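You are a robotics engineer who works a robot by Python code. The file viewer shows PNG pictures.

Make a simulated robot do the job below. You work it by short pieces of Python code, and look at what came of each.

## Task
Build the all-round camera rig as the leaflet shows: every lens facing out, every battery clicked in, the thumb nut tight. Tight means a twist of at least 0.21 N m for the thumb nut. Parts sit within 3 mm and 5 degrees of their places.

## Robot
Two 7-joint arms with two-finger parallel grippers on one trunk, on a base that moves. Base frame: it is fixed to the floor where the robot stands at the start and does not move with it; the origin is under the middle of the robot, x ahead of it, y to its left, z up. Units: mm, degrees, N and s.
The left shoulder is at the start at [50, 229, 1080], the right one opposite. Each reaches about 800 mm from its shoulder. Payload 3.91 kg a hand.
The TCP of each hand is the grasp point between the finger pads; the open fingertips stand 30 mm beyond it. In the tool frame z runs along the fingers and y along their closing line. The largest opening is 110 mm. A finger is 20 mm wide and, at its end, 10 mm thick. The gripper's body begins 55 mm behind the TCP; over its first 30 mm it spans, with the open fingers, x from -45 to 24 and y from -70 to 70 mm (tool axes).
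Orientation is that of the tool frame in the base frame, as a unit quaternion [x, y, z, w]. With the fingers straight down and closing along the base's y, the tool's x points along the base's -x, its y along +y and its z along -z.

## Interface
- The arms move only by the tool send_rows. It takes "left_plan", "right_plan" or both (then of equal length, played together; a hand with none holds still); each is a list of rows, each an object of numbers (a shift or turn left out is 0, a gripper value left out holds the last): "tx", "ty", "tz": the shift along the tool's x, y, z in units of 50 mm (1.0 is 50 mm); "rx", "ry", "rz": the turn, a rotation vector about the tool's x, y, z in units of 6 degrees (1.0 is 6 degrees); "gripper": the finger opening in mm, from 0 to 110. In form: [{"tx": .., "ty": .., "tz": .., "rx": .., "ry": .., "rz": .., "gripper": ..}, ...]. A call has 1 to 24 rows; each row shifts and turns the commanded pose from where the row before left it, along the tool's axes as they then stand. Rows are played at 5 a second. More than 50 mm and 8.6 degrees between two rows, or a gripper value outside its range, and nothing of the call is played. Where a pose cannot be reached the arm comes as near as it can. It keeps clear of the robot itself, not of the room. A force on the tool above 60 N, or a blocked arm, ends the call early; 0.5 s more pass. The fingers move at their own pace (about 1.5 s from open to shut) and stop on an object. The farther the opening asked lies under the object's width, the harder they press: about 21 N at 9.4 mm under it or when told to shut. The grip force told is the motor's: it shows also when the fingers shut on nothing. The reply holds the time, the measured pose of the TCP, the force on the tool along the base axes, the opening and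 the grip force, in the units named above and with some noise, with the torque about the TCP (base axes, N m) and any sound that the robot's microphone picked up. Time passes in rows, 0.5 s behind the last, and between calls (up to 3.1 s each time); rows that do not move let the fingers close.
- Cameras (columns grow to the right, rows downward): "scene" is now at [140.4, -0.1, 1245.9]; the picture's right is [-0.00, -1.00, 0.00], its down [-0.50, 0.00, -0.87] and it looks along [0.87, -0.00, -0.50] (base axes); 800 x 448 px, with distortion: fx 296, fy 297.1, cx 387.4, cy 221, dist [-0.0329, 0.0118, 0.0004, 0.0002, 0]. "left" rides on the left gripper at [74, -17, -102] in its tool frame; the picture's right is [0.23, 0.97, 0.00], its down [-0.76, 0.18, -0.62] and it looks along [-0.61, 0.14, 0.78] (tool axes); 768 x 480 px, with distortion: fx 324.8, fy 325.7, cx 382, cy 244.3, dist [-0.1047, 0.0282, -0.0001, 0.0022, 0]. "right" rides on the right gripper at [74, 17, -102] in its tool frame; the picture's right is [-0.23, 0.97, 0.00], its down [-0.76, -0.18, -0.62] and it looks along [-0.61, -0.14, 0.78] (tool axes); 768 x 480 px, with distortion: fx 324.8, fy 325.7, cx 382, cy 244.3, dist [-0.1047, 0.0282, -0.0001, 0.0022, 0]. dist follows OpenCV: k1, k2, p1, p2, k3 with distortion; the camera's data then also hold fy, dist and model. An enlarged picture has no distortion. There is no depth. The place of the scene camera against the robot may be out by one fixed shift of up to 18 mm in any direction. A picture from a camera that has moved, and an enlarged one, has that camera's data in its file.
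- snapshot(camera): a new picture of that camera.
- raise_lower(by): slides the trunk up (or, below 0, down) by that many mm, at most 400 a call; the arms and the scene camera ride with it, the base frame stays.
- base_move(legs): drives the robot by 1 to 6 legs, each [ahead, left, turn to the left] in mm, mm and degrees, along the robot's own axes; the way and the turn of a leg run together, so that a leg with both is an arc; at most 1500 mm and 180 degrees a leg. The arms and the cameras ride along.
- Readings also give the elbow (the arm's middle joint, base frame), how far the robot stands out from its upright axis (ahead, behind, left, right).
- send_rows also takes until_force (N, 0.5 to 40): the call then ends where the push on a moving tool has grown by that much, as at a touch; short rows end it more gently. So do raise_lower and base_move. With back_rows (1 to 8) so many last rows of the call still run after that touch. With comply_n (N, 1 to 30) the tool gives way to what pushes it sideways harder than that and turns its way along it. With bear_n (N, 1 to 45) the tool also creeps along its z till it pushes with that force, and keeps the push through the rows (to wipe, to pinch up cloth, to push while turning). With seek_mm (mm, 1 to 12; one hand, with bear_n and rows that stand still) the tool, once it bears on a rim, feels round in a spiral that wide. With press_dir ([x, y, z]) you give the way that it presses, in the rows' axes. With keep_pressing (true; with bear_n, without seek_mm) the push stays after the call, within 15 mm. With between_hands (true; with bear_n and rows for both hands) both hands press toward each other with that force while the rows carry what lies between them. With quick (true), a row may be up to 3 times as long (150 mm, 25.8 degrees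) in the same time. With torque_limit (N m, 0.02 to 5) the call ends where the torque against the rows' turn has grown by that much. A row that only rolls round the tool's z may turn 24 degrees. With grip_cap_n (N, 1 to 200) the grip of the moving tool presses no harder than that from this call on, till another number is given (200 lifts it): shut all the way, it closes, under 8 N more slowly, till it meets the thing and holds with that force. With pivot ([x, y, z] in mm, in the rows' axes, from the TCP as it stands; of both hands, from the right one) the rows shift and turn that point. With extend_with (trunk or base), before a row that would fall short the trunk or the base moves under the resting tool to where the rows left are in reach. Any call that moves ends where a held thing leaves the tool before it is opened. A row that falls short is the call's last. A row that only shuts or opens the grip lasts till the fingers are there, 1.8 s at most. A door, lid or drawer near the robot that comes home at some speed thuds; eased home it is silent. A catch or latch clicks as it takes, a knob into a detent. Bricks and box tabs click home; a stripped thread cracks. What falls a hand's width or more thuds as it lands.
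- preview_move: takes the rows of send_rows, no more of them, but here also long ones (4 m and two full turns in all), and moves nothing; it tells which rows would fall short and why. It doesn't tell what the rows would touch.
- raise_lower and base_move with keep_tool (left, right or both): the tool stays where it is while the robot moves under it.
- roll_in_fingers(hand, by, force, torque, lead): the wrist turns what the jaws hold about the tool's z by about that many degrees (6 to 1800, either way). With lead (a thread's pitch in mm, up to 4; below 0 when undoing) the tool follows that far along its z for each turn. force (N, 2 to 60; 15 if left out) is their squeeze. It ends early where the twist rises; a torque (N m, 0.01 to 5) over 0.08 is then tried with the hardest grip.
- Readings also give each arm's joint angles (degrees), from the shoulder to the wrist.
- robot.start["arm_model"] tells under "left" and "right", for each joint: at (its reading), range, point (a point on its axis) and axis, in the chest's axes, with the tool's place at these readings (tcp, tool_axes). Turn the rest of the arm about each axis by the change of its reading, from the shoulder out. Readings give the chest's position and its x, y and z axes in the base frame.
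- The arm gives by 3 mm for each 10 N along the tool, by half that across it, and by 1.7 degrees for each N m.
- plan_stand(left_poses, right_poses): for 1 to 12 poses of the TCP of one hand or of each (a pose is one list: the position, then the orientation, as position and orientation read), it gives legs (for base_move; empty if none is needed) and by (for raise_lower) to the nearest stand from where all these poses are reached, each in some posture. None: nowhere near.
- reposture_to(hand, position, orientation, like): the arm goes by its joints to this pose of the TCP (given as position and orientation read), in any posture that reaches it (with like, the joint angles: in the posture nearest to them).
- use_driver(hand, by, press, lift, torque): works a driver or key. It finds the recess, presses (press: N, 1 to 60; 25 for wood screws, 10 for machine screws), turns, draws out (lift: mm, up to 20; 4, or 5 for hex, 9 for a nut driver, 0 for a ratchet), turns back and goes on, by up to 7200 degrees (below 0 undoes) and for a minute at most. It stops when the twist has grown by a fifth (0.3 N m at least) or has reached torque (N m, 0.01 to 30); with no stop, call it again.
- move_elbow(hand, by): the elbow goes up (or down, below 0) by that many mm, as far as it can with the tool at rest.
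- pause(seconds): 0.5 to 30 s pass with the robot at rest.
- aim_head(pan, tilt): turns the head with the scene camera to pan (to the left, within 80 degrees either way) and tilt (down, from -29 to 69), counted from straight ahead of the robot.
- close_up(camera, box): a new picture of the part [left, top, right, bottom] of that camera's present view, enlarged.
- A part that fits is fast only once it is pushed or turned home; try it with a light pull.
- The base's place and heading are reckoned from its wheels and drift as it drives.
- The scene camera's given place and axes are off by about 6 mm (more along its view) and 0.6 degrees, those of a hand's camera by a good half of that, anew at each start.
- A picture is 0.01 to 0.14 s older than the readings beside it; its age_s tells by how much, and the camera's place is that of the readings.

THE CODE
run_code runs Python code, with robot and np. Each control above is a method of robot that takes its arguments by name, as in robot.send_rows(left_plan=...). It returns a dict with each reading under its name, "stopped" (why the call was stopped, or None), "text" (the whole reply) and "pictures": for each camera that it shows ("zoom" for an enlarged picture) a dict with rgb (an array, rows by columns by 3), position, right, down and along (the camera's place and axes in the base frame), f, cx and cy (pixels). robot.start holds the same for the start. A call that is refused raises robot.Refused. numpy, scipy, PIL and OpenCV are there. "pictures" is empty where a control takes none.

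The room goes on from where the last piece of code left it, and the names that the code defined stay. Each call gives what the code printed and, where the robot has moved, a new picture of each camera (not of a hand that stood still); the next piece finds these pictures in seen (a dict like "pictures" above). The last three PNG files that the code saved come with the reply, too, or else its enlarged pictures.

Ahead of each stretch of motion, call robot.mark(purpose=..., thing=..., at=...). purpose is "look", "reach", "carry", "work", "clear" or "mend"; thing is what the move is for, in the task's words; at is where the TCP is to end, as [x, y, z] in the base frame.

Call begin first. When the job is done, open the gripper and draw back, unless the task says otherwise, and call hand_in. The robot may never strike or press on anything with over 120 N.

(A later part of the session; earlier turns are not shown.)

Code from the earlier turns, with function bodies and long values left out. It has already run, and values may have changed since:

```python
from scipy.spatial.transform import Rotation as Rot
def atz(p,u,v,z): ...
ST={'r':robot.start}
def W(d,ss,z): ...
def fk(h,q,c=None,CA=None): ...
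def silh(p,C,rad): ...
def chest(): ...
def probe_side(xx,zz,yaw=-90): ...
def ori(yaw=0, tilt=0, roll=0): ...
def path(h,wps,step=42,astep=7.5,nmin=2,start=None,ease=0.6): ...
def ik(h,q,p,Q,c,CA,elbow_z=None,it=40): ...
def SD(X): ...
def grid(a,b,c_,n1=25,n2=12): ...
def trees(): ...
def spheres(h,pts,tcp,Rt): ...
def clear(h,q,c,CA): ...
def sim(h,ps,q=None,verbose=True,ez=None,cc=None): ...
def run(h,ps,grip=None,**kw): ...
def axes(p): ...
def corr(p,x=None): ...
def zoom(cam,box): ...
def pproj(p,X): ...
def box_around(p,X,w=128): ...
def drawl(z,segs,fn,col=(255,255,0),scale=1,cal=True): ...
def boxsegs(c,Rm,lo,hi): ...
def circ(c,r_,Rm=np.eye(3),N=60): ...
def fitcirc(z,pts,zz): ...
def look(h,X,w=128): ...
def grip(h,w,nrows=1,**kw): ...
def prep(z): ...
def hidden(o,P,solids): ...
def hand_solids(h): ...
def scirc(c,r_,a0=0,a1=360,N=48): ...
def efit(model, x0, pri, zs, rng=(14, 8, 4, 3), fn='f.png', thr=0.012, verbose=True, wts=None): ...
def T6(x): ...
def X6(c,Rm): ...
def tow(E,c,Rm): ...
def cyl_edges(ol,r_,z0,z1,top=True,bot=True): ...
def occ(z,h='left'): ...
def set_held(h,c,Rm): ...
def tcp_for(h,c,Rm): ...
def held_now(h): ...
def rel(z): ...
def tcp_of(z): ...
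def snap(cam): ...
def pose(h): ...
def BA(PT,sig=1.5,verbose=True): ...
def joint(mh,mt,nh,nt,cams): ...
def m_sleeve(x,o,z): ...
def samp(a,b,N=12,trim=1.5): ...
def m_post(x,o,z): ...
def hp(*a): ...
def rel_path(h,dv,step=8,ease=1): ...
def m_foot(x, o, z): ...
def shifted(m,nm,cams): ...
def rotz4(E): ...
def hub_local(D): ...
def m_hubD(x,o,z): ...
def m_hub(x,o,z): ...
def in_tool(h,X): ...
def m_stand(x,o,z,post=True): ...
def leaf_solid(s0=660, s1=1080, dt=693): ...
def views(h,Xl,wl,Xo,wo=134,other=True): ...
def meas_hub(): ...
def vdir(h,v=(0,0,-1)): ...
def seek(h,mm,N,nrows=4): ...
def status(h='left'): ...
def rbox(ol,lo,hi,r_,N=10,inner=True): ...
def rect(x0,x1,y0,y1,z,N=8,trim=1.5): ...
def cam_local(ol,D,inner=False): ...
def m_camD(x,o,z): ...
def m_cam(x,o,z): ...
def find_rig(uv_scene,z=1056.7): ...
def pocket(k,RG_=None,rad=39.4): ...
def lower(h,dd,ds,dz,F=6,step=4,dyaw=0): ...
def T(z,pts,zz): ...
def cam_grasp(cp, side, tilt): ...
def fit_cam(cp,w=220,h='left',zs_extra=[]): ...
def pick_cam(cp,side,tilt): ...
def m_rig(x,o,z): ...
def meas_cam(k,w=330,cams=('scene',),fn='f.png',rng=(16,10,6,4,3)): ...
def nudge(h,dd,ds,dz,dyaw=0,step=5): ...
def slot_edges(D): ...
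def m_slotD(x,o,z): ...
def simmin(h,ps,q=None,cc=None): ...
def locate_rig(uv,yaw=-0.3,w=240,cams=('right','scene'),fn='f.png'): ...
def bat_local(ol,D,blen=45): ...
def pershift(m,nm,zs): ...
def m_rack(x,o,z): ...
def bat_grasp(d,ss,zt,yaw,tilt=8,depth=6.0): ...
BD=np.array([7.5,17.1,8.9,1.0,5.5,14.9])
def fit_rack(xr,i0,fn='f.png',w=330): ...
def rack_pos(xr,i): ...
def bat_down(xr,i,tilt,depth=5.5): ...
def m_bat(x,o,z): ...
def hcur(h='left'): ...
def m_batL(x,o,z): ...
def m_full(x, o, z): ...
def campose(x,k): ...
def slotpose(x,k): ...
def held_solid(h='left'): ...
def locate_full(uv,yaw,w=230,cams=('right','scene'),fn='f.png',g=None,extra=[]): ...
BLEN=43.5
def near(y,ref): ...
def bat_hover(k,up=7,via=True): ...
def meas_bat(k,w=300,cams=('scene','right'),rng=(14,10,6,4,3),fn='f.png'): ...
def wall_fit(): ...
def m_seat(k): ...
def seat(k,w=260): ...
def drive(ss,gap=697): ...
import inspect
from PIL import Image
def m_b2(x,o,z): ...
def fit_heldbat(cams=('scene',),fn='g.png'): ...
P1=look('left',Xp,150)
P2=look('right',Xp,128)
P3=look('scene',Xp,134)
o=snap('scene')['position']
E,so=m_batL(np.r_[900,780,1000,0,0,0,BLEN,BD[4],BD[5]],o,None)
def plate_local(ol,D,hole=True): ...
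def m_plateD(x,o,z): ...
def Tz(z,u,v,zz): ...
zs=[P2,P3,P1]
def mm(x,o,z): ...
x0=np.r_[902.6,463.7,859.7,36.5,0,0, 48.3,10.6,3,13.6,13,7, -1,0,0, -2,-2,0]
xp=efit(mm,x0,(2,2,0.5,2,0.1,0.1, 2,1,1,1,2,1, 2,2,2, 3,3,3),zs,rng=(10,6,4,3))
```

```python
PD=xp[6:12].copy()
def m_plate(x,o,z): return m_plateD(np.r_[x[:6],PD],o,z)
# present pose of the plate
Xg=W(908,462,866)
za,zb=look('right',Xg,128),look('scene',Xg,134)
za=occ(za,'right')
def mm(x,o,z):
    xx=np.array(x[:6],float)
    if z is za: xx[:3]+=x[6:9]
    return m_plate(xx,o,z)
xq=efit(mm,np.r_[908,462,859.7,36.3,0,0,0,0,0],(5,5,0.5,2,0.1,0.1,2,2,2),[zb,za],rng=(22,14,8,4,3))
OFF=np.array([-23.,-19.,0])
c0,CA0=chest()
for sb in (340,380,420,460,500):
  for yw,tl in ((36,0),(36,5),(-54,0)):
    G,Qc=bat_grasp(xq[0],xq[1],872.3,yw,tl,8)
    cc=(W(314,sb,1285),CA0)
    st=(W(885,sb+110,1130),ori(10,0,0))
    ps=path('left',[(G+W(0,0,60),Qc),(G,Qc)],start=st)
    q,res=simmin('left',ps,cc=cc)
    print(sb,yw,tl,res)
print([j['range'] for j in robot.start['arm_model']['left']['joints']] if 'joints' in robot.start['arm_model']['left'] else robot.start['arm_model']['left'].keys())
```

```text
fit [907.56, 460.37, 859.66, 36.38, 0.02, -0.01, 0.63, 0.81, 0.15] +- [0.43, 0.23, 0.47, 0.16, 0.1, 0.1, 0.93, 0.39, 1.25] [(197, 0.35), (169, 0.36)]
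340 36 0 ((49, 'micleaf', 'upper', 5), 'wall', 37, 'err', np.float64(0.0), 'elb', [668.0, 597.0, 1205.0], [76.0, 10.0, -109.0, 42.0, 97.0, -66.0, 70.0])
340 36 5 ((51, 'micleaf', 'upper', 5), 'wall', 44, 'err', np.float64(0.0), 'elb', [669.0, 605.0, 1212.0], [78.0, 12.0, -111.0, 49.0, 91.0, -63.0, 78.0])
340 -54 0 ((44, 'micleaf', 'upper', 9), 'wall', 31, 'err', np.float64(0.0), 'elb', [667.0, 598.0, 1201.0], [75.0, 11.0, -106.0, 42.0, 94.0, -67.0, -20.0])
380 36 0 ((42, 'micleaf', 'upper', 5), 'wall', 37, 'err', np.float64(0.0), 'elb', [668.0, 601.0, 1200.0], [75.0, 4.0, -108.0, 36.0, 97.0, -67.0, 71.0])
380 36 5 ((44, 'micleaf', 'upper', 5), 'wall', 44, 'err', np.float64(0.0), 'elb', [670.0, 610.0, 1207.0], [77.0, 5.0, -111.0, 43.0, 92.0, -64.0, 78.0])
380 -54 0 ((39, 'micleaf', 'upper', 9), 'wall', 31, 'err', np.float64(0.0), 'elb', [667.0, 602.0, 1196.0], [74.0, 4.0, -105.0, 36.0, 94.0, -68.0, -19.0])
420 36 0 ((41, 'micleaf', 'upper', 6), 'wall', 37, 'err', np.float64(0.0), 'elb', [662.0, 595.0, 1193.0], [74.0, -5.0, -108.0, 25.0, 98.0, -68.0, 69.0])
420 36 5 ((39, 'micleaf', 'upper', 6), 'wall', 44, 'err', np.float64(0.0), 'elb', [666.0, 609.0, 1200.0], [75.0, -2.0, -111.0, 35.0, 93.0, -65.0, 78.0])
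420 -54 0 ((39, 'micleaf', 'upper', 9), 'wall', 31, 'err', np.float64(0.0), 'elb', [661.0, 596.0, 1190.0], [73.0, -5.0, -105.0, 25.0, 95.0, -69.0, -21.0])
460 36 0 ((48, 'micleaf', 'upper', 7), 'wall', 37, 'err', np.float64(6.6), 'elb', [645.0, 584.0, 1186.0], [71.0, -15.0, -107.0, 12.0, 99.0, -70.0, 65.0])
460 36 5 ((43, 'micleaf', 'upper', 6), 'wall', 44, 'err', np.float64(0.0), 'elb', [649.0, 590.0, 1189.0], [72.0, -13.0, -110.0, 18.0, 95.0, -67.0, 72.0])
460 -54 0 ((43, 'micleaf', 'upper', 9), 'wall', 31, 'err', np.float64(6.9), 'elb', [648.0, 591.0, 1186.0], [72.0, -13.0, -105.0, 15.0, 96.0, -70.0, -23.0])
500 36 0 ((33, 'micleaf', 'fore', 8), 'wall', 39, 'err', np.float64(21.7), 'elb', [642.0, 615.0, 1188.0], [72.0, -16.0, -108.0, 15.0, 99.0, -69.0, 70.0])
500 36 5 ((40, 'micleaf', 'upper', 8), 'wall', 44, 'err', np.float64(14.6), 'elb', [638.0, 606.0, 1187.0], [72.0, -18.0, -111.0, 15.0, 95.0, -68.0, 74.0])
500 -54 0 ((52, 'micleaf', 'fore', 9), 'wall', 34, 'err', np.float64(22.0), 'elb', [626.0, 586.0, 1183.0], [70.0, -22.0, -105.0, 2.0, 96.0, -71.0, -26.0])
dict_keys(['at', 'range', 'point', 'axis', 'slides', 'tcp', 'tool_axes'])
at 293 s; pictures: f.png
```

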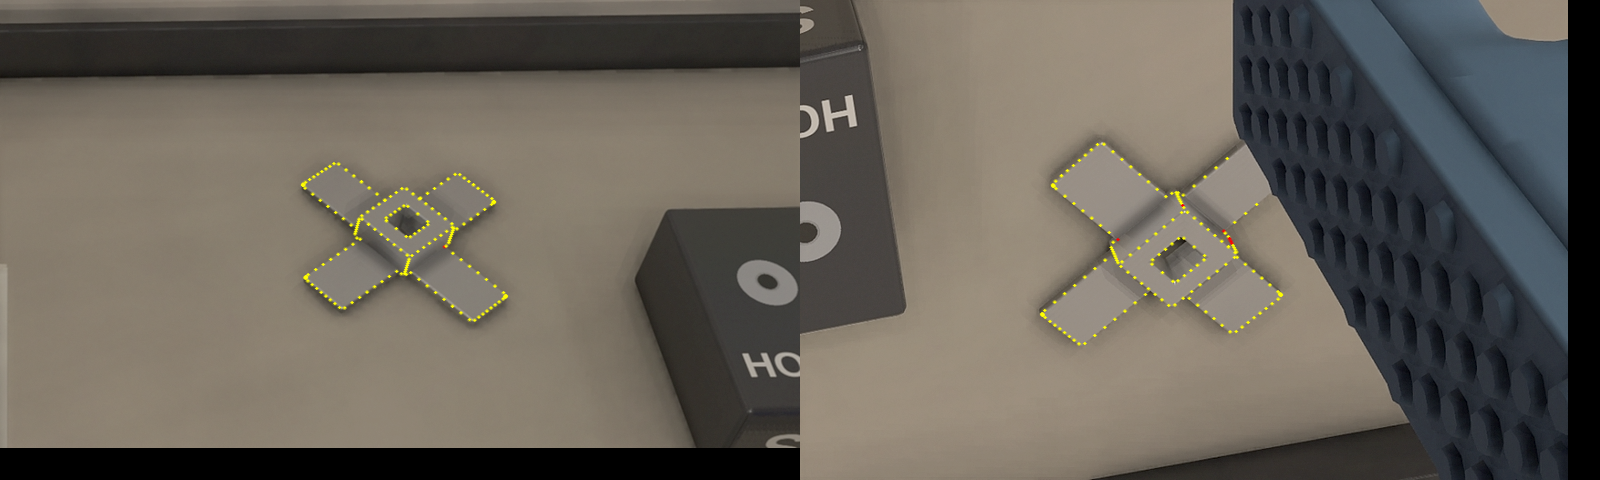

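```python
r_=ST['r']
print([k_ for k_ in r_.keys()])
print(r_['text'][-900:])
p=corr(snap('right'))
for uv,zz in [((150,312),860),((2,97),860),((5,78),0),((140,30),0),((150,8),0)]:
    print(uv,SD(atz(p,uv[0],uv[1],zz)))
Image.fromarray(p['rgb']).save('a.png')
```

```text
['stopped', 'text', 't', 'left_position', 'left_orientation', 'left_wrist_force', 'left_ft_torque', 'left_opening', 'left_finger_force', 'left_joint angles', 'left_elbow', 'right_position', 'right_orientation', 'right_wrist_force', 'right_ft_torque', 'right_opening', 'right_finger_force', 'right_joint angles', 'right_elbow', "left joints allow a turn about the tool's z of", 'trunk travel left (down, up)', 'robot x, y, heading', 'stands out', 'chest position', 'chest axes', 'head pan, tilt', 'stopped in row 12 (left hand)', 'pictures']
 [93.9, 22.7, -104.4, 65.0, 98.7, -79.8, 42.4]
left_elbow: [1161.2, 313.8, 1294.6]
right_position: [656.3, -149.6, 1296.4]
right_orientation: [0.364, 0.932, 0.0, 0.0]
right_wrist_force: [0.7, -0.3, 1.3]
right_ft_torque: [0.0, -0.02, -0.02]
right_opening: 109.8
right_finger_force: 0.1
right_joint angles: [156.5, 79.0, -118.7, 120.8, -59.7, 115.1, -134.5]
right_elbow: [388.6, -143.5, 1350.3]
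left joints allow a turn about the tool's z of: [210.0, -130.0]
trunk travel left (down, up): [-503.0, 0.0]
robot x, y, heading: [684.2, 305.5, -42.8]
stands out: [627.0, 295.0, 401.0, 596.0]
chest position: [682.0, 304.2, 1283.4]
chest axes: [[0.7353, -0.6777, 0.0006], [0.6777, 0.7353, 0.0], [-0.0004, 0.0004, 1.0]]
head pan, tilt: [0.1, 48.0]
stopped in row 12 (left hand): the force on the tool changed by as much as was asked; the commanded pose now lies on the row's line, as far along as the tool got
(150, 312) [[1008.8 -447.1  860. ]]
(2, 97) [[ 468.3 -316.4  860. ]]
(5, 78) [[  334.7 -1273.      0. ]]
(140, 30) [[ 352.4 -585.6    0. ]]
(150, 8) [[ 304.1 -501.4    0. ]]
at 293 s; pictures: a.png
```

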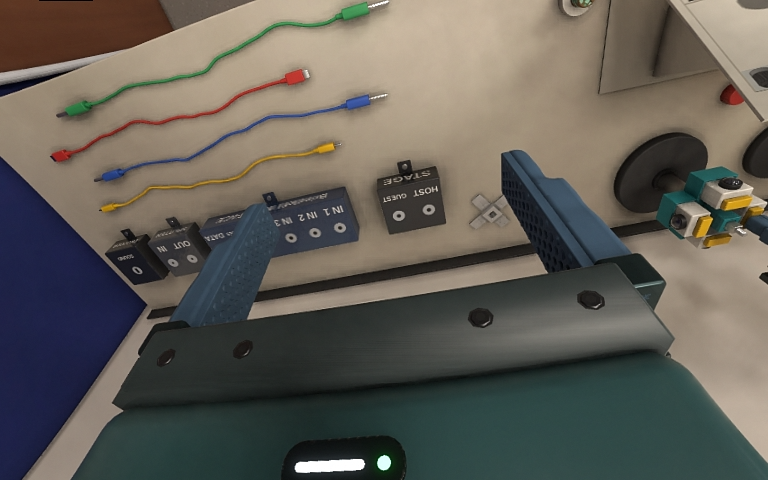

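```python
p0,Q0=pose('left')
G,Qc=bat_grasp(xq[0],xq[1],872.3,36.4,4,8)
robot.mark(purpose='reach',thing='cross plate',at=G.tolist())
ps=path('left',[(p0+W(0,1,40),Q0),(W(882,785,1130),ori(36,4,0))],step=35)
g=[0,0]+[46]*(len(ps)-2)
for (p_,Q_),g_ in zip(ps,g): print(SD(p_)[0],g_)
r=run('left',ps,grip=g)
z1=look('scene',W(896,781,1022),134); Image.fromarray(z1['rgb']).save('a.png')
drive(365,gap=695)
WF=wall_fit()
```

```text
[ 897.   816.8 1083.2] 0
[ 896.9  816.7 1103.8] 0
[ 895.5  814.1 1114.1] 46
[ 893.   808.8 1121.9] 46
[ 889.2  801.  1127.1] 46
[ 884.6  790.7 1129.7] 46
[ 882.  785. 1130.] 46
left t 295.5 | tcp [ 882.8  785.2 1131.5] yaw,tilt,roll [36.09, 4.01, 0.16] open 46.2 grip 0.1 F [ 0.   0.1 -0.6] T [-0.01, 0.03, 0.01]
   q [102.4, 20.9, -103.7, 70.8, 100.0, -85.1, 85.9] clear ((46, 'post', 'tip'), (67, 'body'), array([ 660.9,  991.7, 1340.7])) chest [ 312.5  678.8 1281.6]
left t 298.7 | tcp [ 881.3  482.4 1132. ] yaw,tilt,roll [37.62, 3.93, 0.16] open 46.2 grip 0.1 F [0.4 0.2 0. ] T [0.03, 0.0, 0.01]
   q [102.4, 20.8, -103.7, 70.8, 100.0, -85.1, 85.9] clear ((169, 'micleaf', 'upper'), (67, 'body'), array([ 655.6,  682.2, 1339.7])) chest [ 314.9  361.3 1280.4]
base [316.  362.2   0. ] -41.0
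wall: d(s)=1006.3+0.0071 s  (0.41 deg), n=65; robot to strip 692.9; heading vs wall 0.66
at 299 s; pictures: scene, right, left, a.png
```

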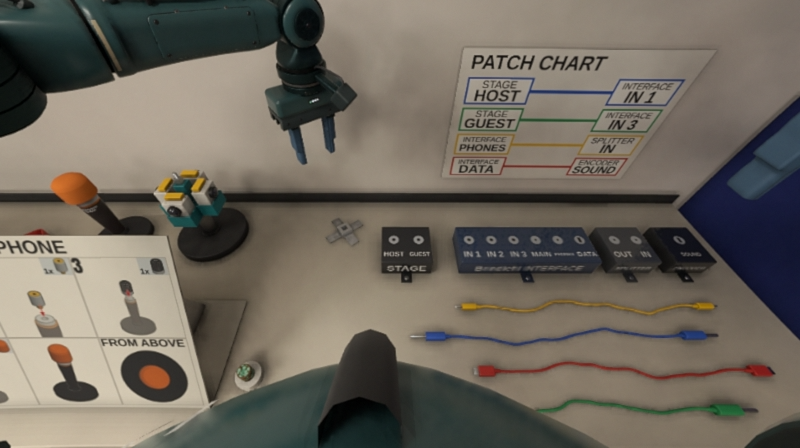

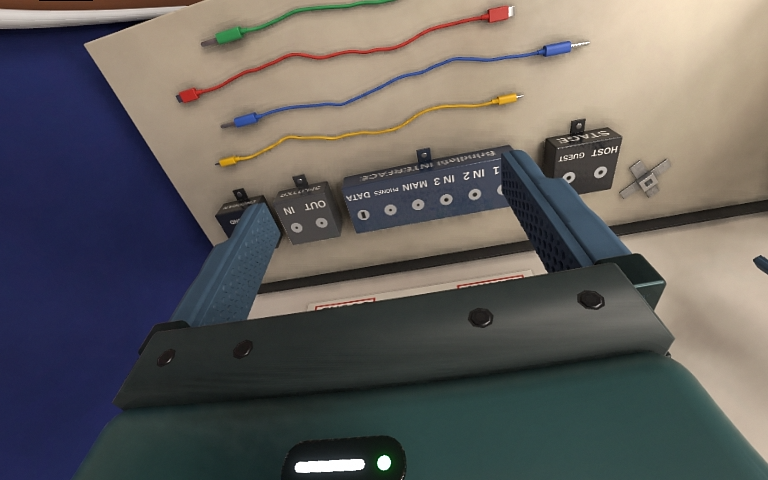

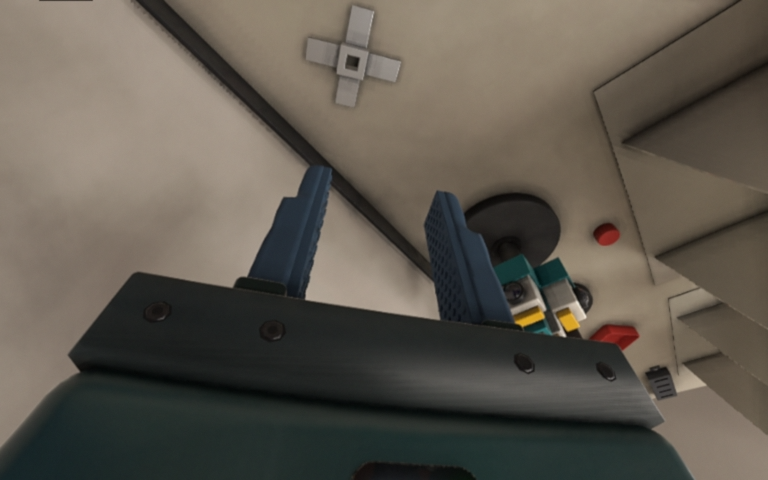

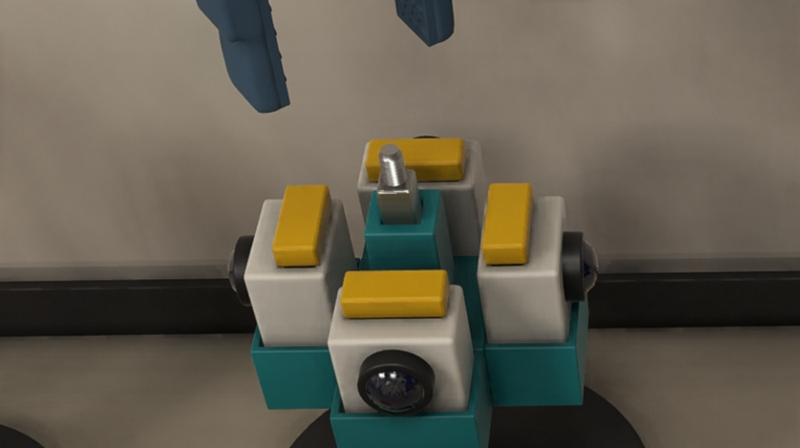

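```python
def fit_plate(g,w=150,cams=('scene','right'),pri=(4,4,1,2,0.1,0.1),rng=(14,8,4,3),fn='f.png',free=False,wo=134):
    Xg=W(g[0],g[1],g[2]+6)
    zs=[occ(look('left',Xg,w))]
    for c_ in cams:
        z=occ(look(c_,Xg,wo if c_=='scene' else 128)); zs.append(z)
    def mm(x,o,z):
        xx=np.r_[x[:6],x[6:12]].astype(float)
        for j in range(1,len(zs)):
            if z is zs[j]: xx[:3]+=x[9+3*j:12+3*j]
        return m_plateD(xx,o,z)
    pd=(1,.5,1,.5,1.5,.5) if free else (0.02,)*6
    x=efit(mm,np.r_[g[:6],PD,np.zeros(3*len(cams))],tuple(pri)+pd+(2,2,2)*len(cams),zs,rng=rng,fn=fn)
    return x
p=corr(snap('left')); g=SD(atz(p,352,62,872.3))[0]; print(g)
xq=fit_plate(np.r_[g[0],g[1],859.7,36.4,0,0],free=True)
```

```text
[904.  458.8 872.3]
fit [904.92, 459.4, 860.16, 36.48, 0.03, 0.0, 48.0, 10.83, 0.72, 14.02, 11.7, 6.67, 1.13, -0.43, 0.38, 2.36, -1.02, 0.65] +- [0.21, 0.12, 0.86, 0.11, 0.1, 0.09, 0.14, 0.08, 0.34, 0.07, 0.27, 0.12, 1.18, 0.27, 1.32, 0.85, 1.02, 1.15] [(178, 0.59), (195, 0.34), (200, 0.36)]
at 299 s; pictures: f.png
```

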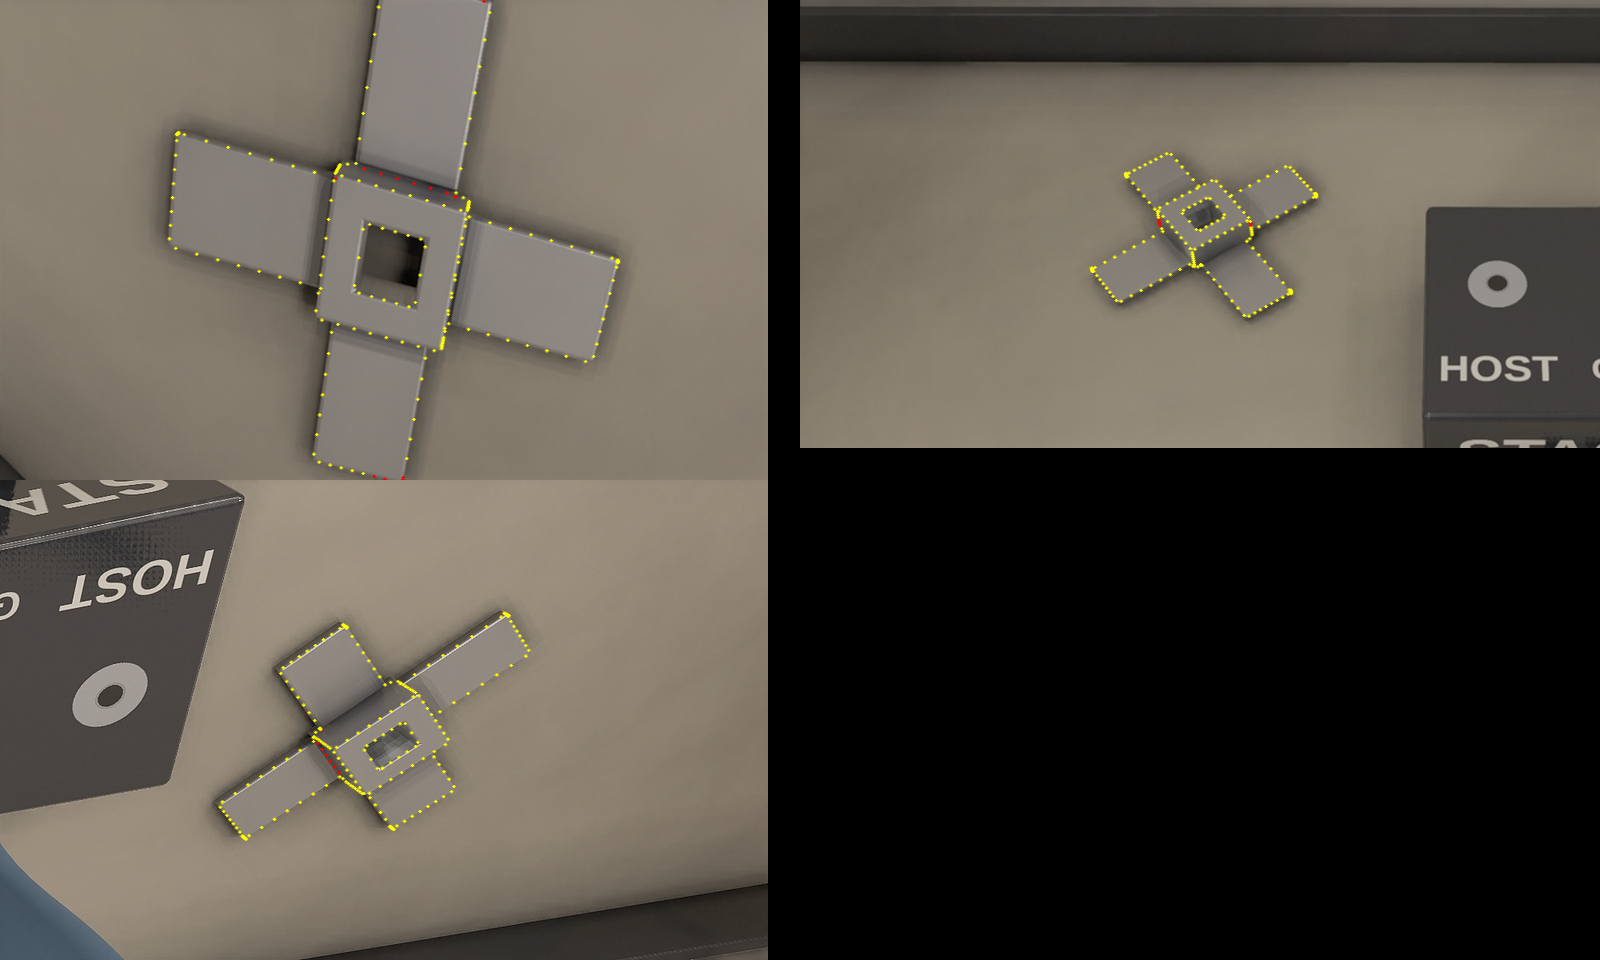

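```python
PD=np.array([47.8,10.6,3.5,14.0,11.2,6.65])   # origin now on the arms' top face
def plate_local(ol,D,hole=True):
    L,w,t,b,hb,hh=D
    Es=[];so=[]
    for k_ in range(4):
        Rk=Rot.from_euler('z',90*k_,degrees=True).as_matrix()
        E=np.vstack([samp([b,-w,0],[L,-w,0],8),samp([b,w,0],[L,w,0],8),samp([L,-w,0],[L,w,0],6)])
        Es.append(np.c_[E[:,:3]@Rk.T,E[:,3:]@Rk.T])
    so+=[((-L+.4,-w+.4,-t),(L-.4,w-.4,-0.4)),((-w+.4,-L+.4,-t),(w-.4,L-.4,-0.4))]
    Es.append(rect(-b,b,-b,b,hb,N=8))
    a0=np.arctan2(ol[1],ol[0]); cs=[(b,b),(b,-b),(-b,b),(-b,-b)]
    an=[(np.arctan2(ol[1]-c_[1],ol[0]-c_[0])-a0+np.pi)%(2*np.pi)-np.pi for c_ in cs]
    for j in (int(np.argmin(an)),int(np.argmax(an))):
        Es.append(samp([cs[j][0],cs[j][1],0],[cs[j][0],cs[j][1],hb],4))
    so.append(((-b+.4,-b+.4,-t),(b-.4,b-.4,hb-.4)))
    if hole: Es.append(rect(-hh,hh,-hh,hh,hb,N=5,trim=1.2))
    return np.vstack(Es),so
xq=fit_plate(np.r_[xq[0],xq[1],861.2,36.4,0,0],free=True,fn='g.png')
PD=xq[6:12].copy(); PD[2]=3.5
TL=4
G,Qc=bat_grasp(xq[0],xq[1],xq[2]+PD[4],xq[3],TL,8)
ps=path('left',[(G+W(-6,3,110),Qc),(G+W(0,0,32),Qc)])
q,res=simmin('left',ps+[(G,Qc)]); print(res)
robot.mark(purpose='reach',thing='cross plate',at=G.tolist())
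r=run('left',ps,grip=46)
xq=fit_plate(xq[:6],w=330)
```

```text
fit [904.77, 459.29, 861.36, 36.41, 0.02, 0.0, 47.96, 10.83, 3.5, 13.84, 11.22, 6.63, 0.89, -0.36, 0.02, 1.9, -1.5, 0.59] +- [0.21, 0.13, 0.89, 0.12, 0.1, 0.09, 0.15, 0.07, 1.0, 0.09, 0.22, 0.13, 1.23, 0.3, 1.39, 0.9, 1.07, 1.24] [(123, 0.61), (129, 0.19), (129, 0.2)]
((44, 'micleaf', 'upper', 6), 'wall', 45, 'err', np.float64(0.0), 'elb', [666.0, 606.0, 1205.0], [77.0, 6.0, -110.0, 44.0, 92.0, -65.0, 77.0])
left t 300.9 | tcp [904.2 457.6 927.9] yaw,tilt,roll [36.46, 4.24, -0.04] open 46.2 grip 0.0 F [0.2 0.1 0.1] T [-0.01, -0.01, -0.05]
   q [80.7, 8.9, -108.4, 50.0, 91.2, -68.2, 79.6] clear ((55, 'micleaf', 'upper'), (45, 'body'), array([ 668.2,  620.5, 1223. ])) chest [ 314.1  362.2 1279.2]
fit [904.72, 459.34, 861.75, 36.48, 0.03, -0.0, 47.96, 10.83, 3.5, 13.84, 11.22, 6.63, 0.51, -0.4, 0.21, -0.85, -1.5, -1.23] +- [0.18, 0.19, 0.42, 0.13, 0.09, 0.09, 0.02, 0.02, 0.02, 0.02, 0.02, 0.02, 1.14, 0.32, 1.35, 0.8, 0.93, 1.15] [(124, 0.5), (117, 0.19), (129, 0.22)]
at 301 s; pictures: scene, left, g.png, f.png
```

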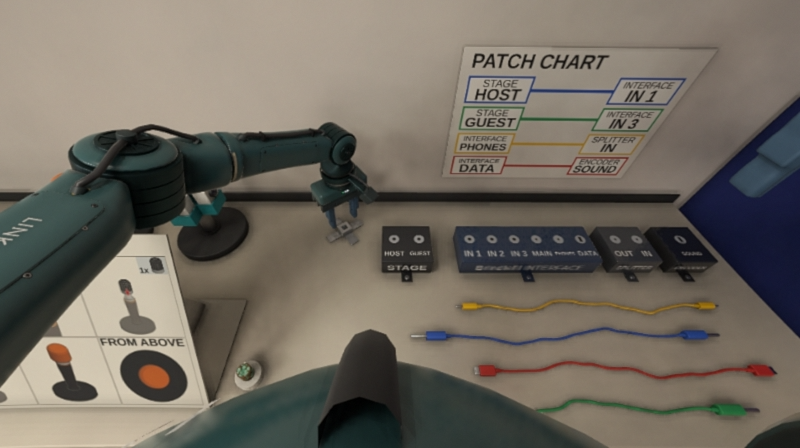

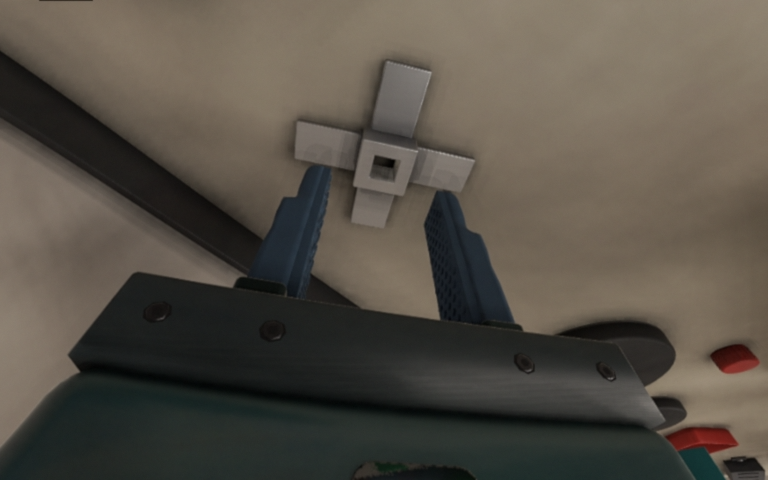

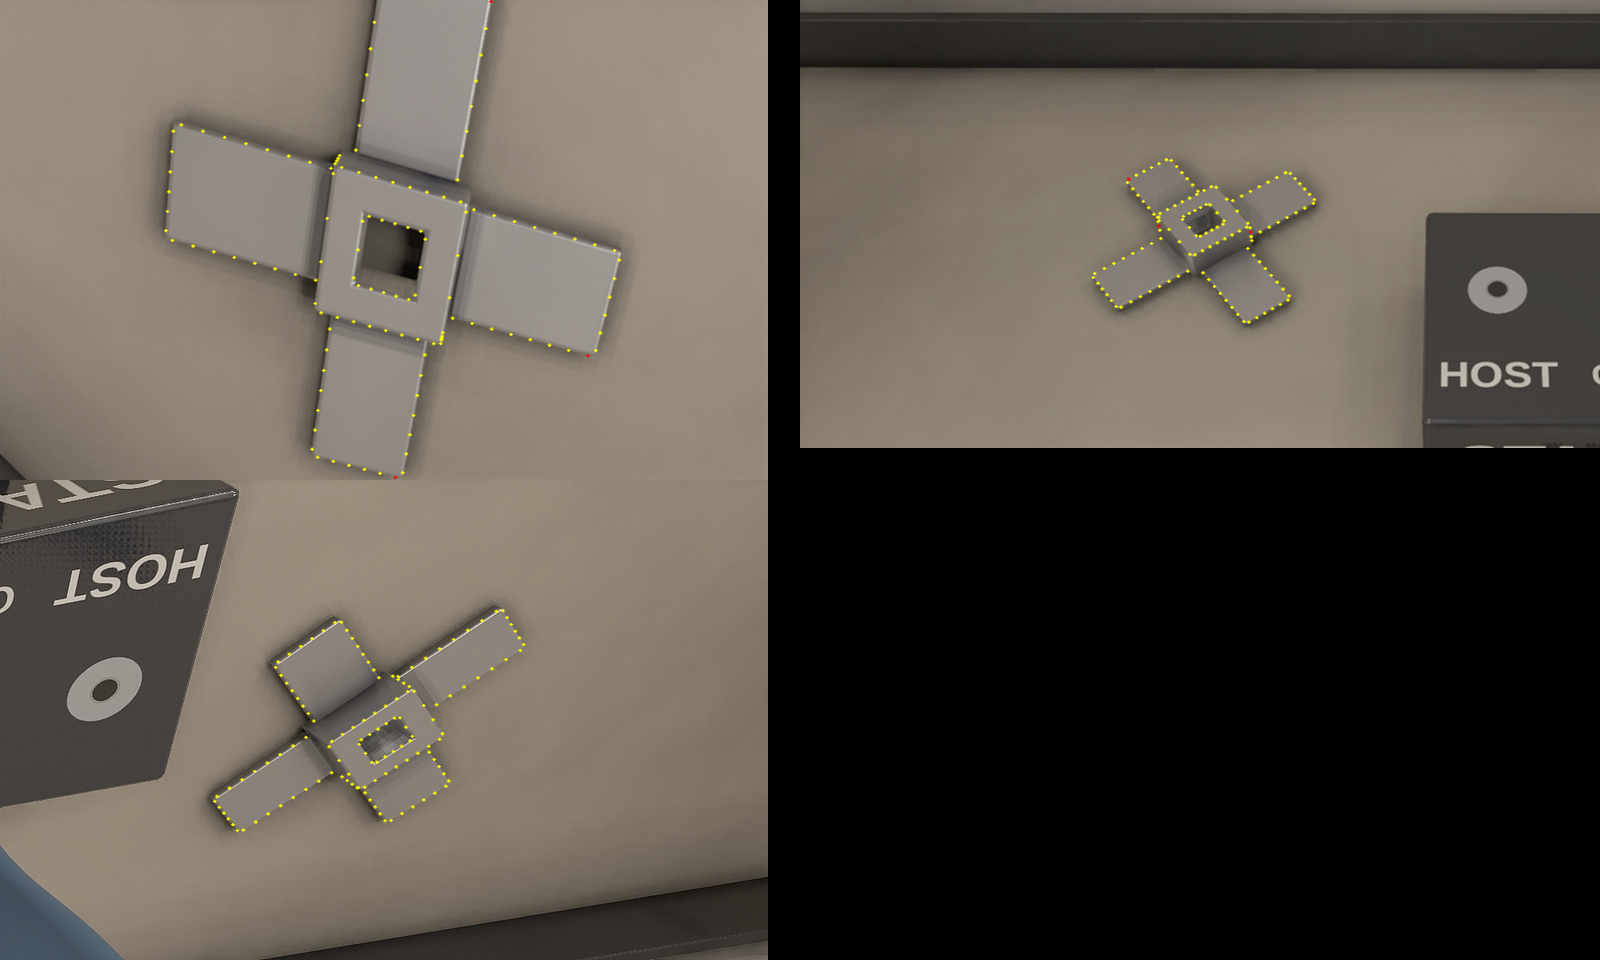

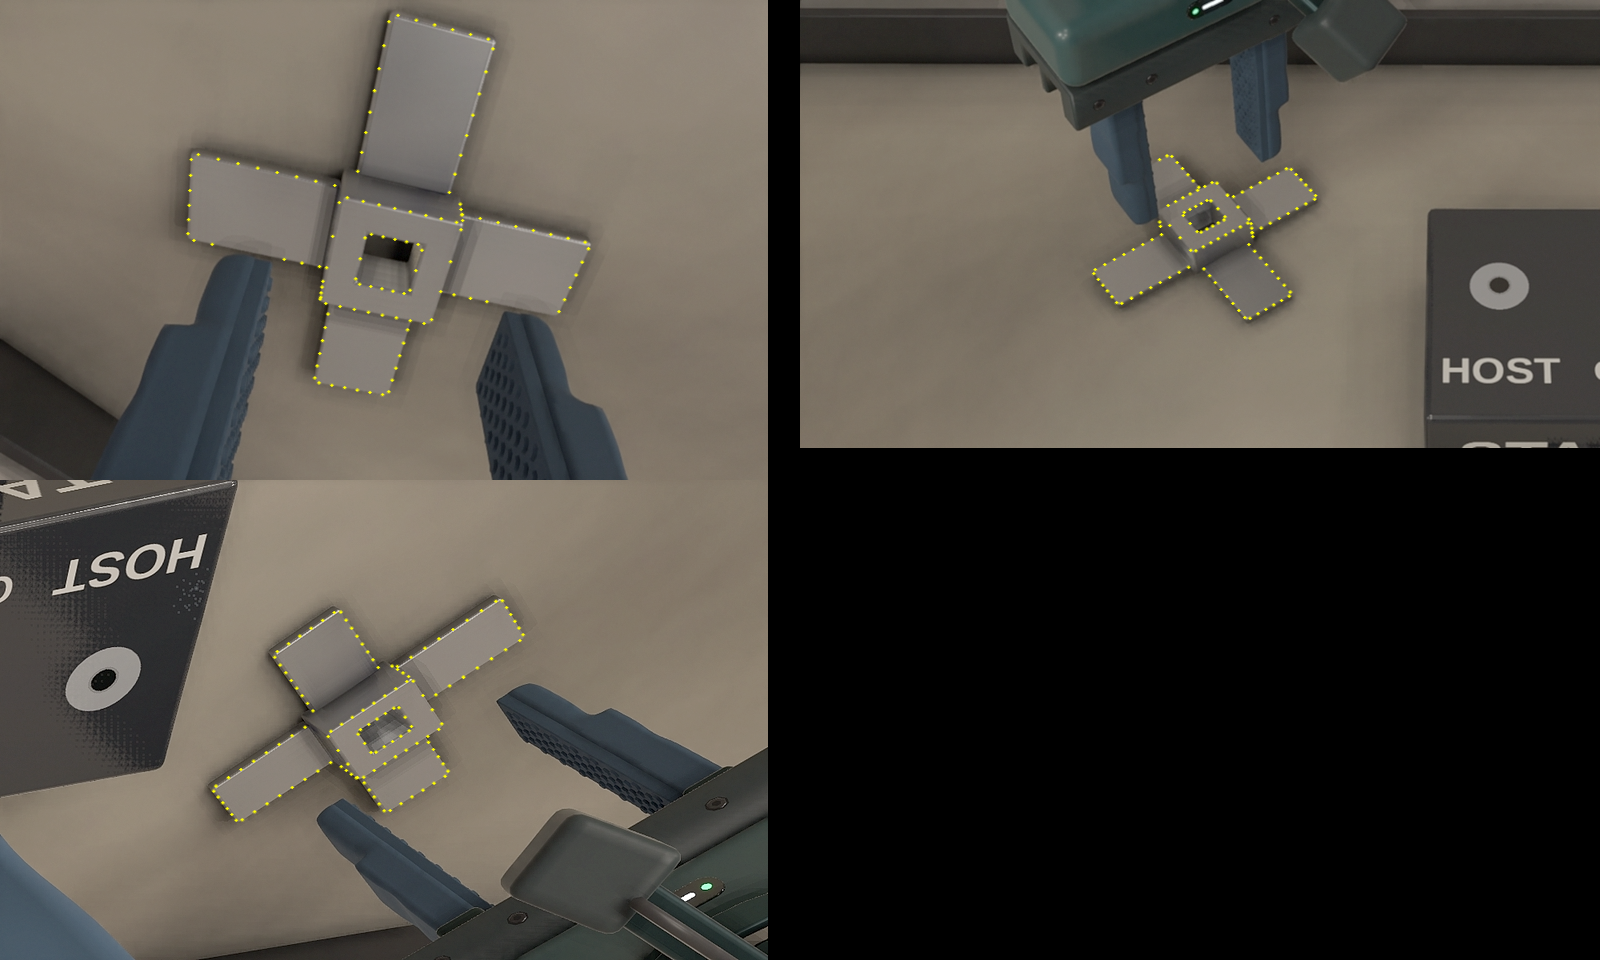

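```python
G,Qc=bat_grasp(xq[0],xq[1],xq[2]+PD[4],xq[3],TL,7.2)
r=run('left',path('left',[(G+W(0,0,16),Qc),(G,Qc)],step=8),grip=42,until_force=5)
print(r['stopped'])
xq=fit_plate(xq[:6],w=400)
pp,QQ=pose('left'); tip=pp+QQ.apply([0,0,30])
print(QQ.inv().apply(W(xq[0],xq[1],xq[2]+PD[4])-tip))
```

```text
left t 302.9 | tcp [903.2 457.4 894.4] yaw,tilt,roll [36.39, 3.87, 0.12] open 41.9 grip 0.0 F [-0.8  0.3  3.3] T [-0.04, 0.07, -0.02]
   q [76.3, 6.2, -108.8, 43.6, 91.0, -65.5, 76.6] clear ((43, 'micleaf', 'upper'), (44, 'body'), array([ 666. ,  605.6, 1203. ])) chest [ 316.2  361.9 1282.6]
None
fit [905.16, 458.24, 861.59, 36.48, 0.04, -0.0, 47.96, 10.83, 3.5, 13.84, 11.22, 6.63, 0.13, 0.66, 0.43, -1.46, -0.67, -0.8] +- [0.19, 0.2, 0.37, 0.15, 0.09, 0.09, 0.02, 0.02, 0.02, 0.02, 0.02, 0.02, 1.15, 0.33, 1.38, 0.8, 0.93, 1.15] [(117, 0.47), (93, 0.26), (118, 0.24)]
[-0.7 -0.5 -8.3]
at 303 s; pictures: scene, left, f.png
```

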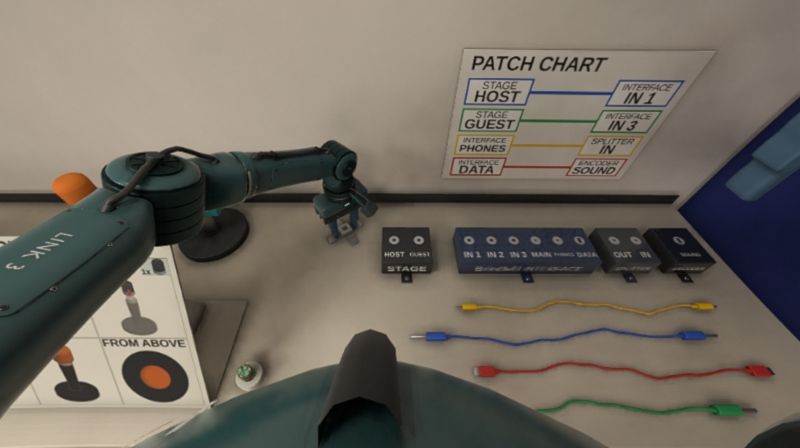

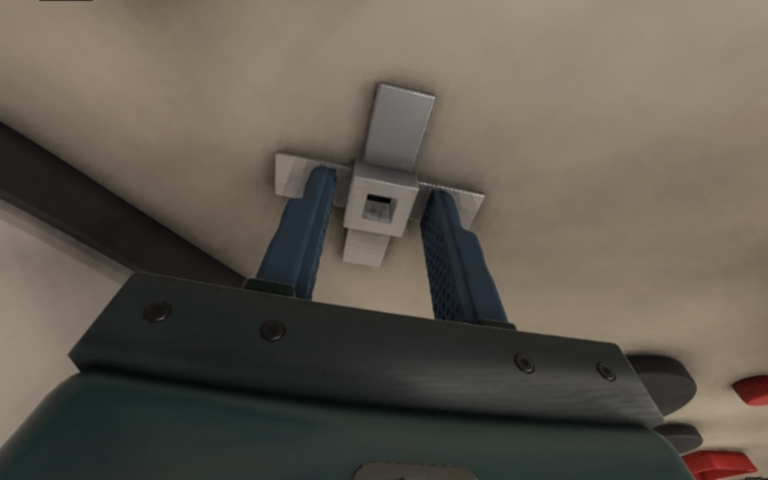

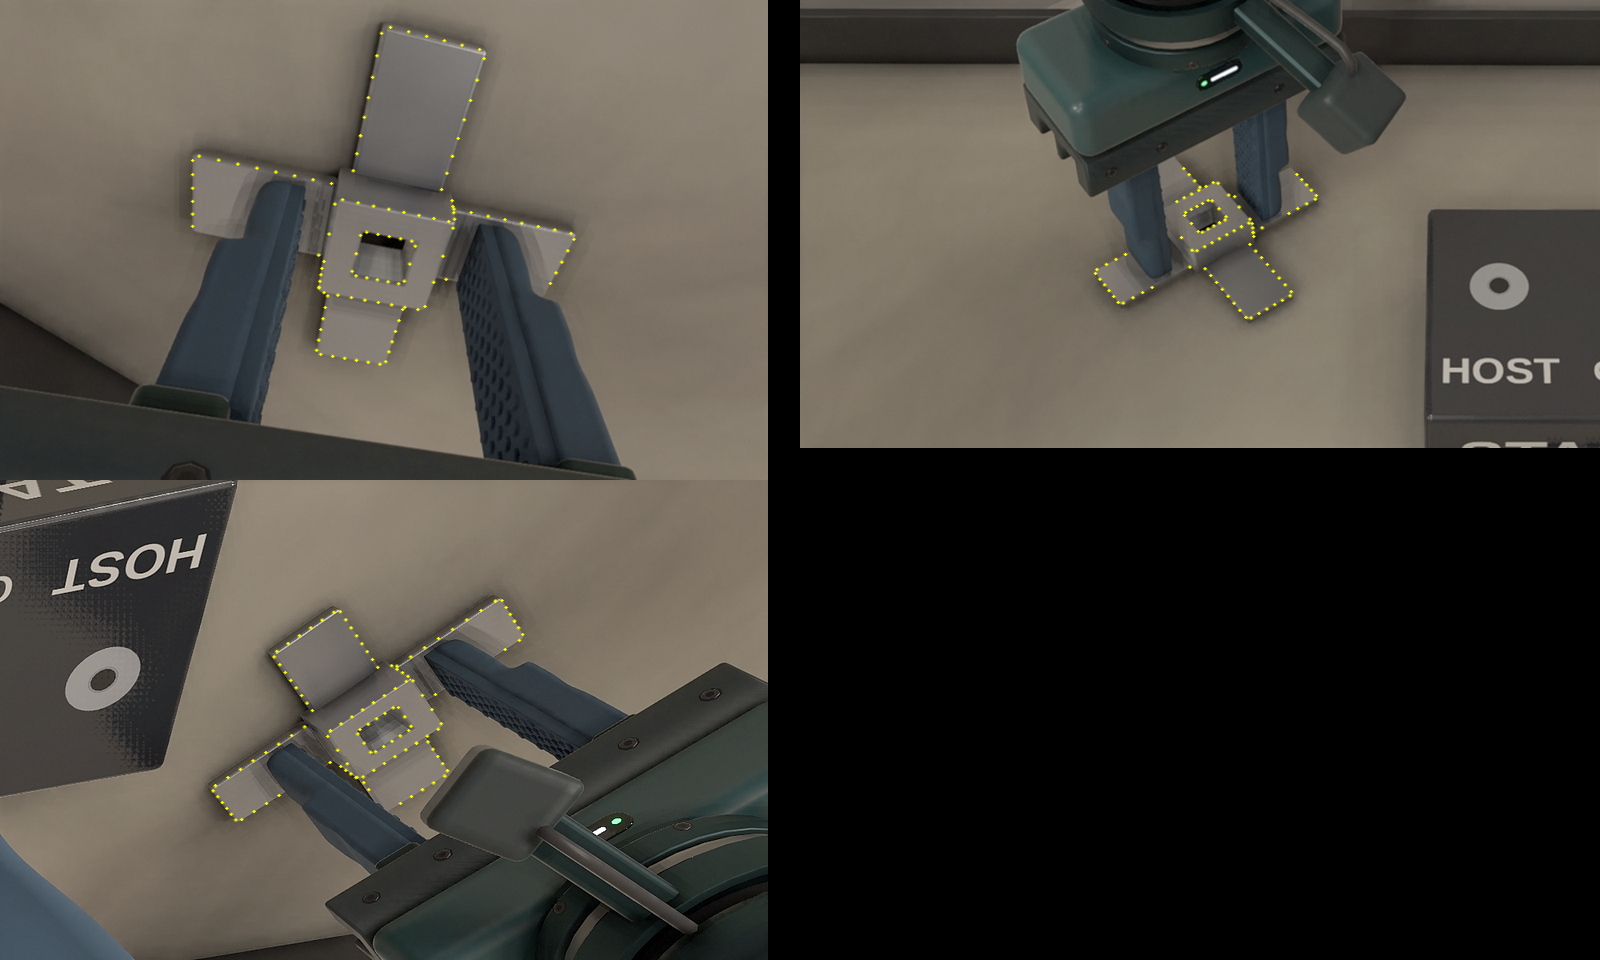

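```python
p0,Q0=pose('left')
r=run('left',[(p0+W(0,0,1.8),Q0)],grip=38)
r=grip('left',0)
xq=fit_plate(xq[:6],w=400,fn='g.png')
set_held('left',*T6(np.r_[xq[:4],0,0]))
robot.mark(purpose='carry',thing='cross plate',at=W(894,781,1066).tolist())
ps=path('left',[hp(xq[0]-1,xq[1],xq[2]+40,36,0,0),hp(890,475,1020,20,0,0),hp(880,470,1100,0,0,0)])
q,res=simmin('left',ps); print(res)
```

```text
left t 303.6 | tcp [901.5 457.9 894.6] yaw,tilt,roll [36.38, 3.71, 0.22] open 38.1 grip 0.1 F [-0.   0.4 -0.5] T [-0.03, -0.01, 0.02]
   q [76.5, 6.4, -108.8, 44.1, 90.9, -65.6, 76.9] clear ((43, 'micleaf', 'upper'), (44, 'body'), array([ 666.5,  606.6, 1203.9])) chest [ 316.4  361.8 1282.5]
left t 304.4 | tcp [901.5 458.  894.7] yaw,tilt,roll [36.39, 3.72, 0.24] open 28.0 grip 21.2 F [-0.   0.4 -0.4] T [0.03, -0.03, 0.0]
   q [76.5, 6.4, -108.8, 44.0, 90.9, -65.7, 76.8] clear ((43, 'micleaf', 'upper'), (44, 'body'), array([ 666.5,  606.6, 1204. ])) chest [ 316.4  361.8 1282.6]
   >> left_mean force: [0.07, -0.09, 0.05]
   >> right_mean force: [0.01, 0.11, 0.06]
fit [903.22, 459.36, 860.91, 36.37, 0.05, -0.01, 47.96, 10.83, 3.5, 13.84, 11.22, 6.63, 1.53, -0.12, 1.31, 0.34, -1.25, -0.31] +- [0.19, 0.21, 0.38, 0.15, 0.1, 0.09, 0.02, 0.02, 0.02, 0.02, 0.02, 0.02, 1.16, 0.34, 1.39, 0.81, 0.96, 1.18] [(101, 0.42), (84, 0.23), (107, 0.2)]
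((53, 'micleaf', 'upper', 0), 'wall', 47, 'err', np.float64(0.0), 'elb', [657.0, 686.0, 1336.0], [101.0, 21.0, -101.0, 73.0, 99.0, -85.0, 50.0])
at 304 s; pictures: scene, left, g.png
```

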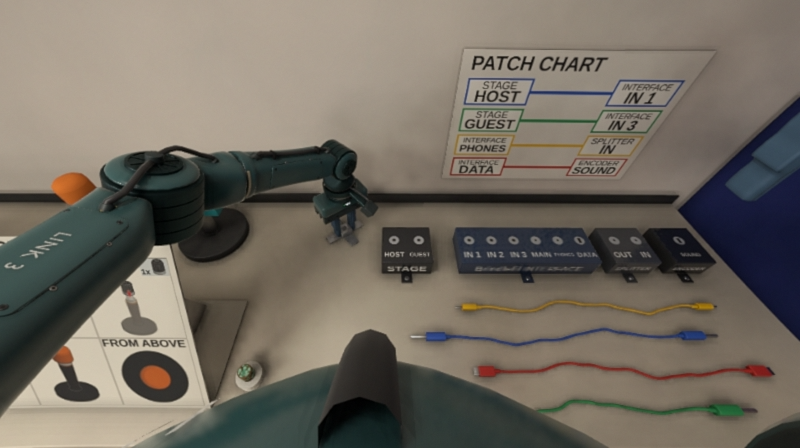

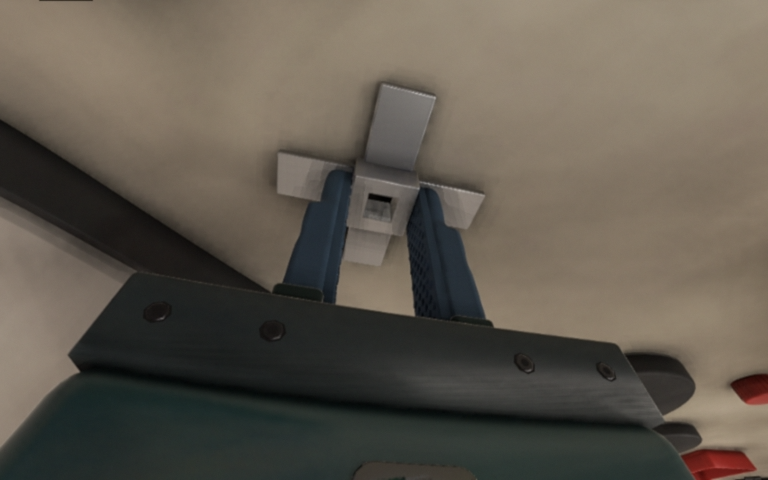

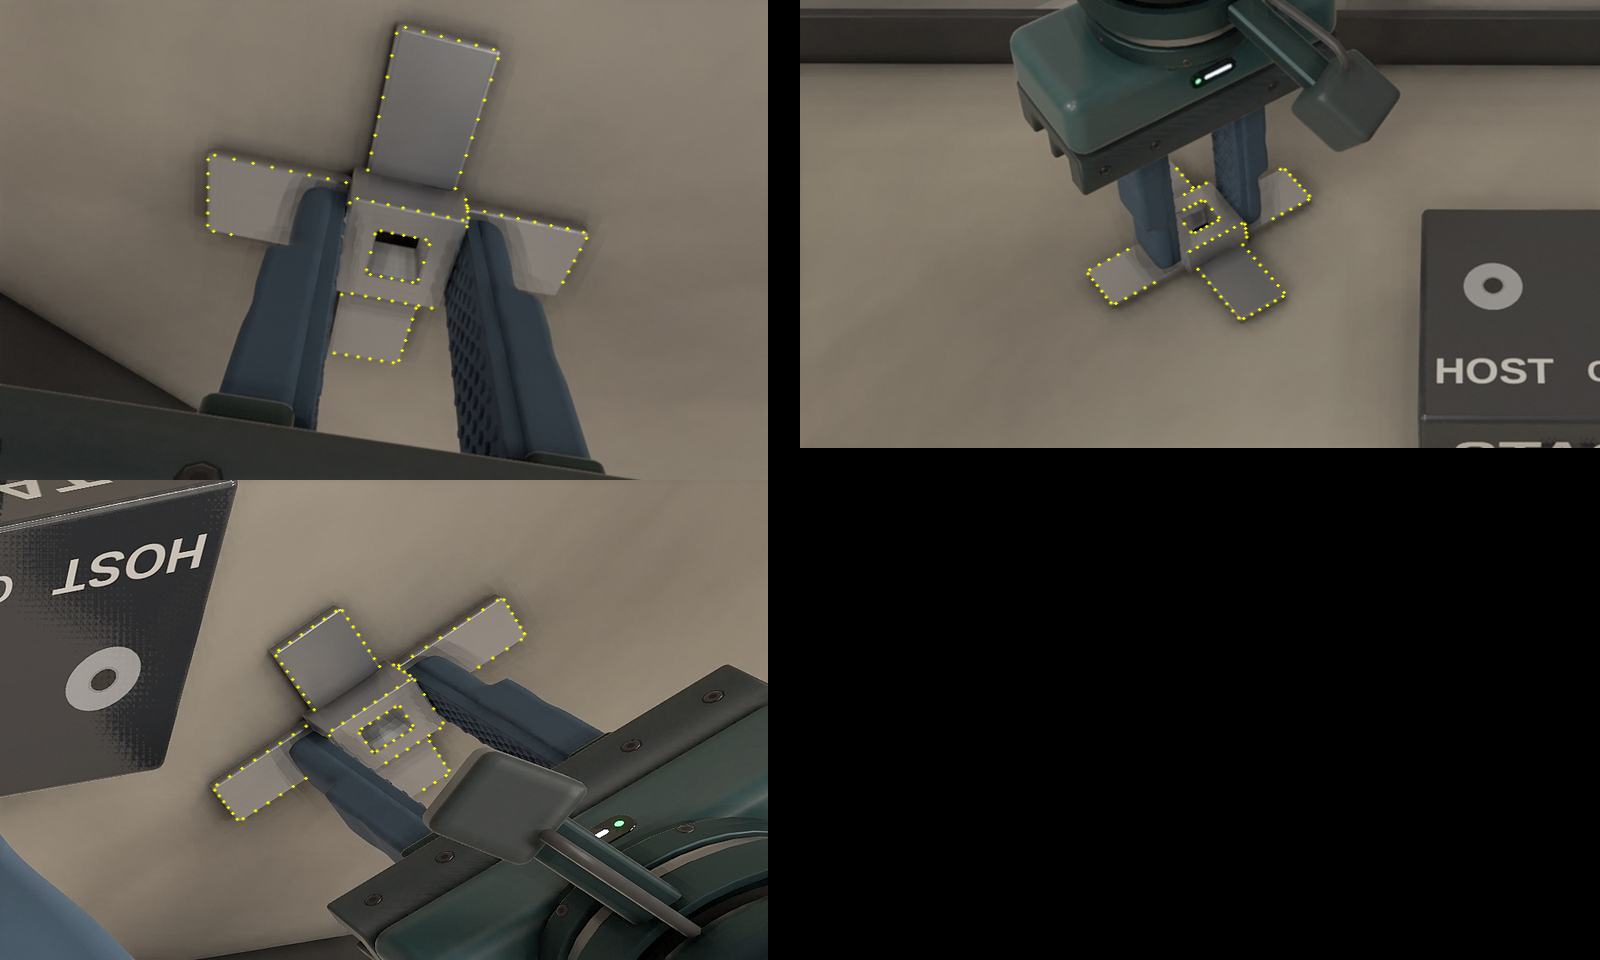

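```python
r=run('left',ps)
drive(688,gap=697)
WF=wall_fit()
```

```text
left t 306.3 | tcp [ 878.4  469.8 1135.7] yaw,tilt,roll [0.17, 3.98, 0.09] open 27.9 grip 21.0 F [ 0.2 -0.4 -0.6] T [0.0, 0.02, 0.0]
   q [102.2, 21.4, -101.7, 72.5, 99.9, -84.1, 50.0] clear ((168, 'micleaf', 'upper'), (99, 'body'), array([ 655.8,  685.7, 1338.8])) chest [ 316.   361.8 1280.2]
left t 310.0 | tcp [ 881.   796.2 1136.4] yaw,tilt,roll [-0.4, 4.04, 0.03] open 27.9 grip 21.0 F [-0.2 -0.1 -0.9] T [0.02, 0.0, -0.03]
   q [102.1, 21.3, -101.6, 72.4, 99.8, -84.2, 49.9] clear ((51, 'post', 'tip'), (99, 'body'), array([ 658.1, 1013.9, 1336.7])) chest [ 314.7  693.9 1278.7]
base [314.1 697.9   0. ] -41.6
wall: d(s)=1008.5+0.0060 s  (0.34 deg), n=83; robot to strip 698.5; heading vs wall -0.01
at 310 s; pictures: scene, right, left
```

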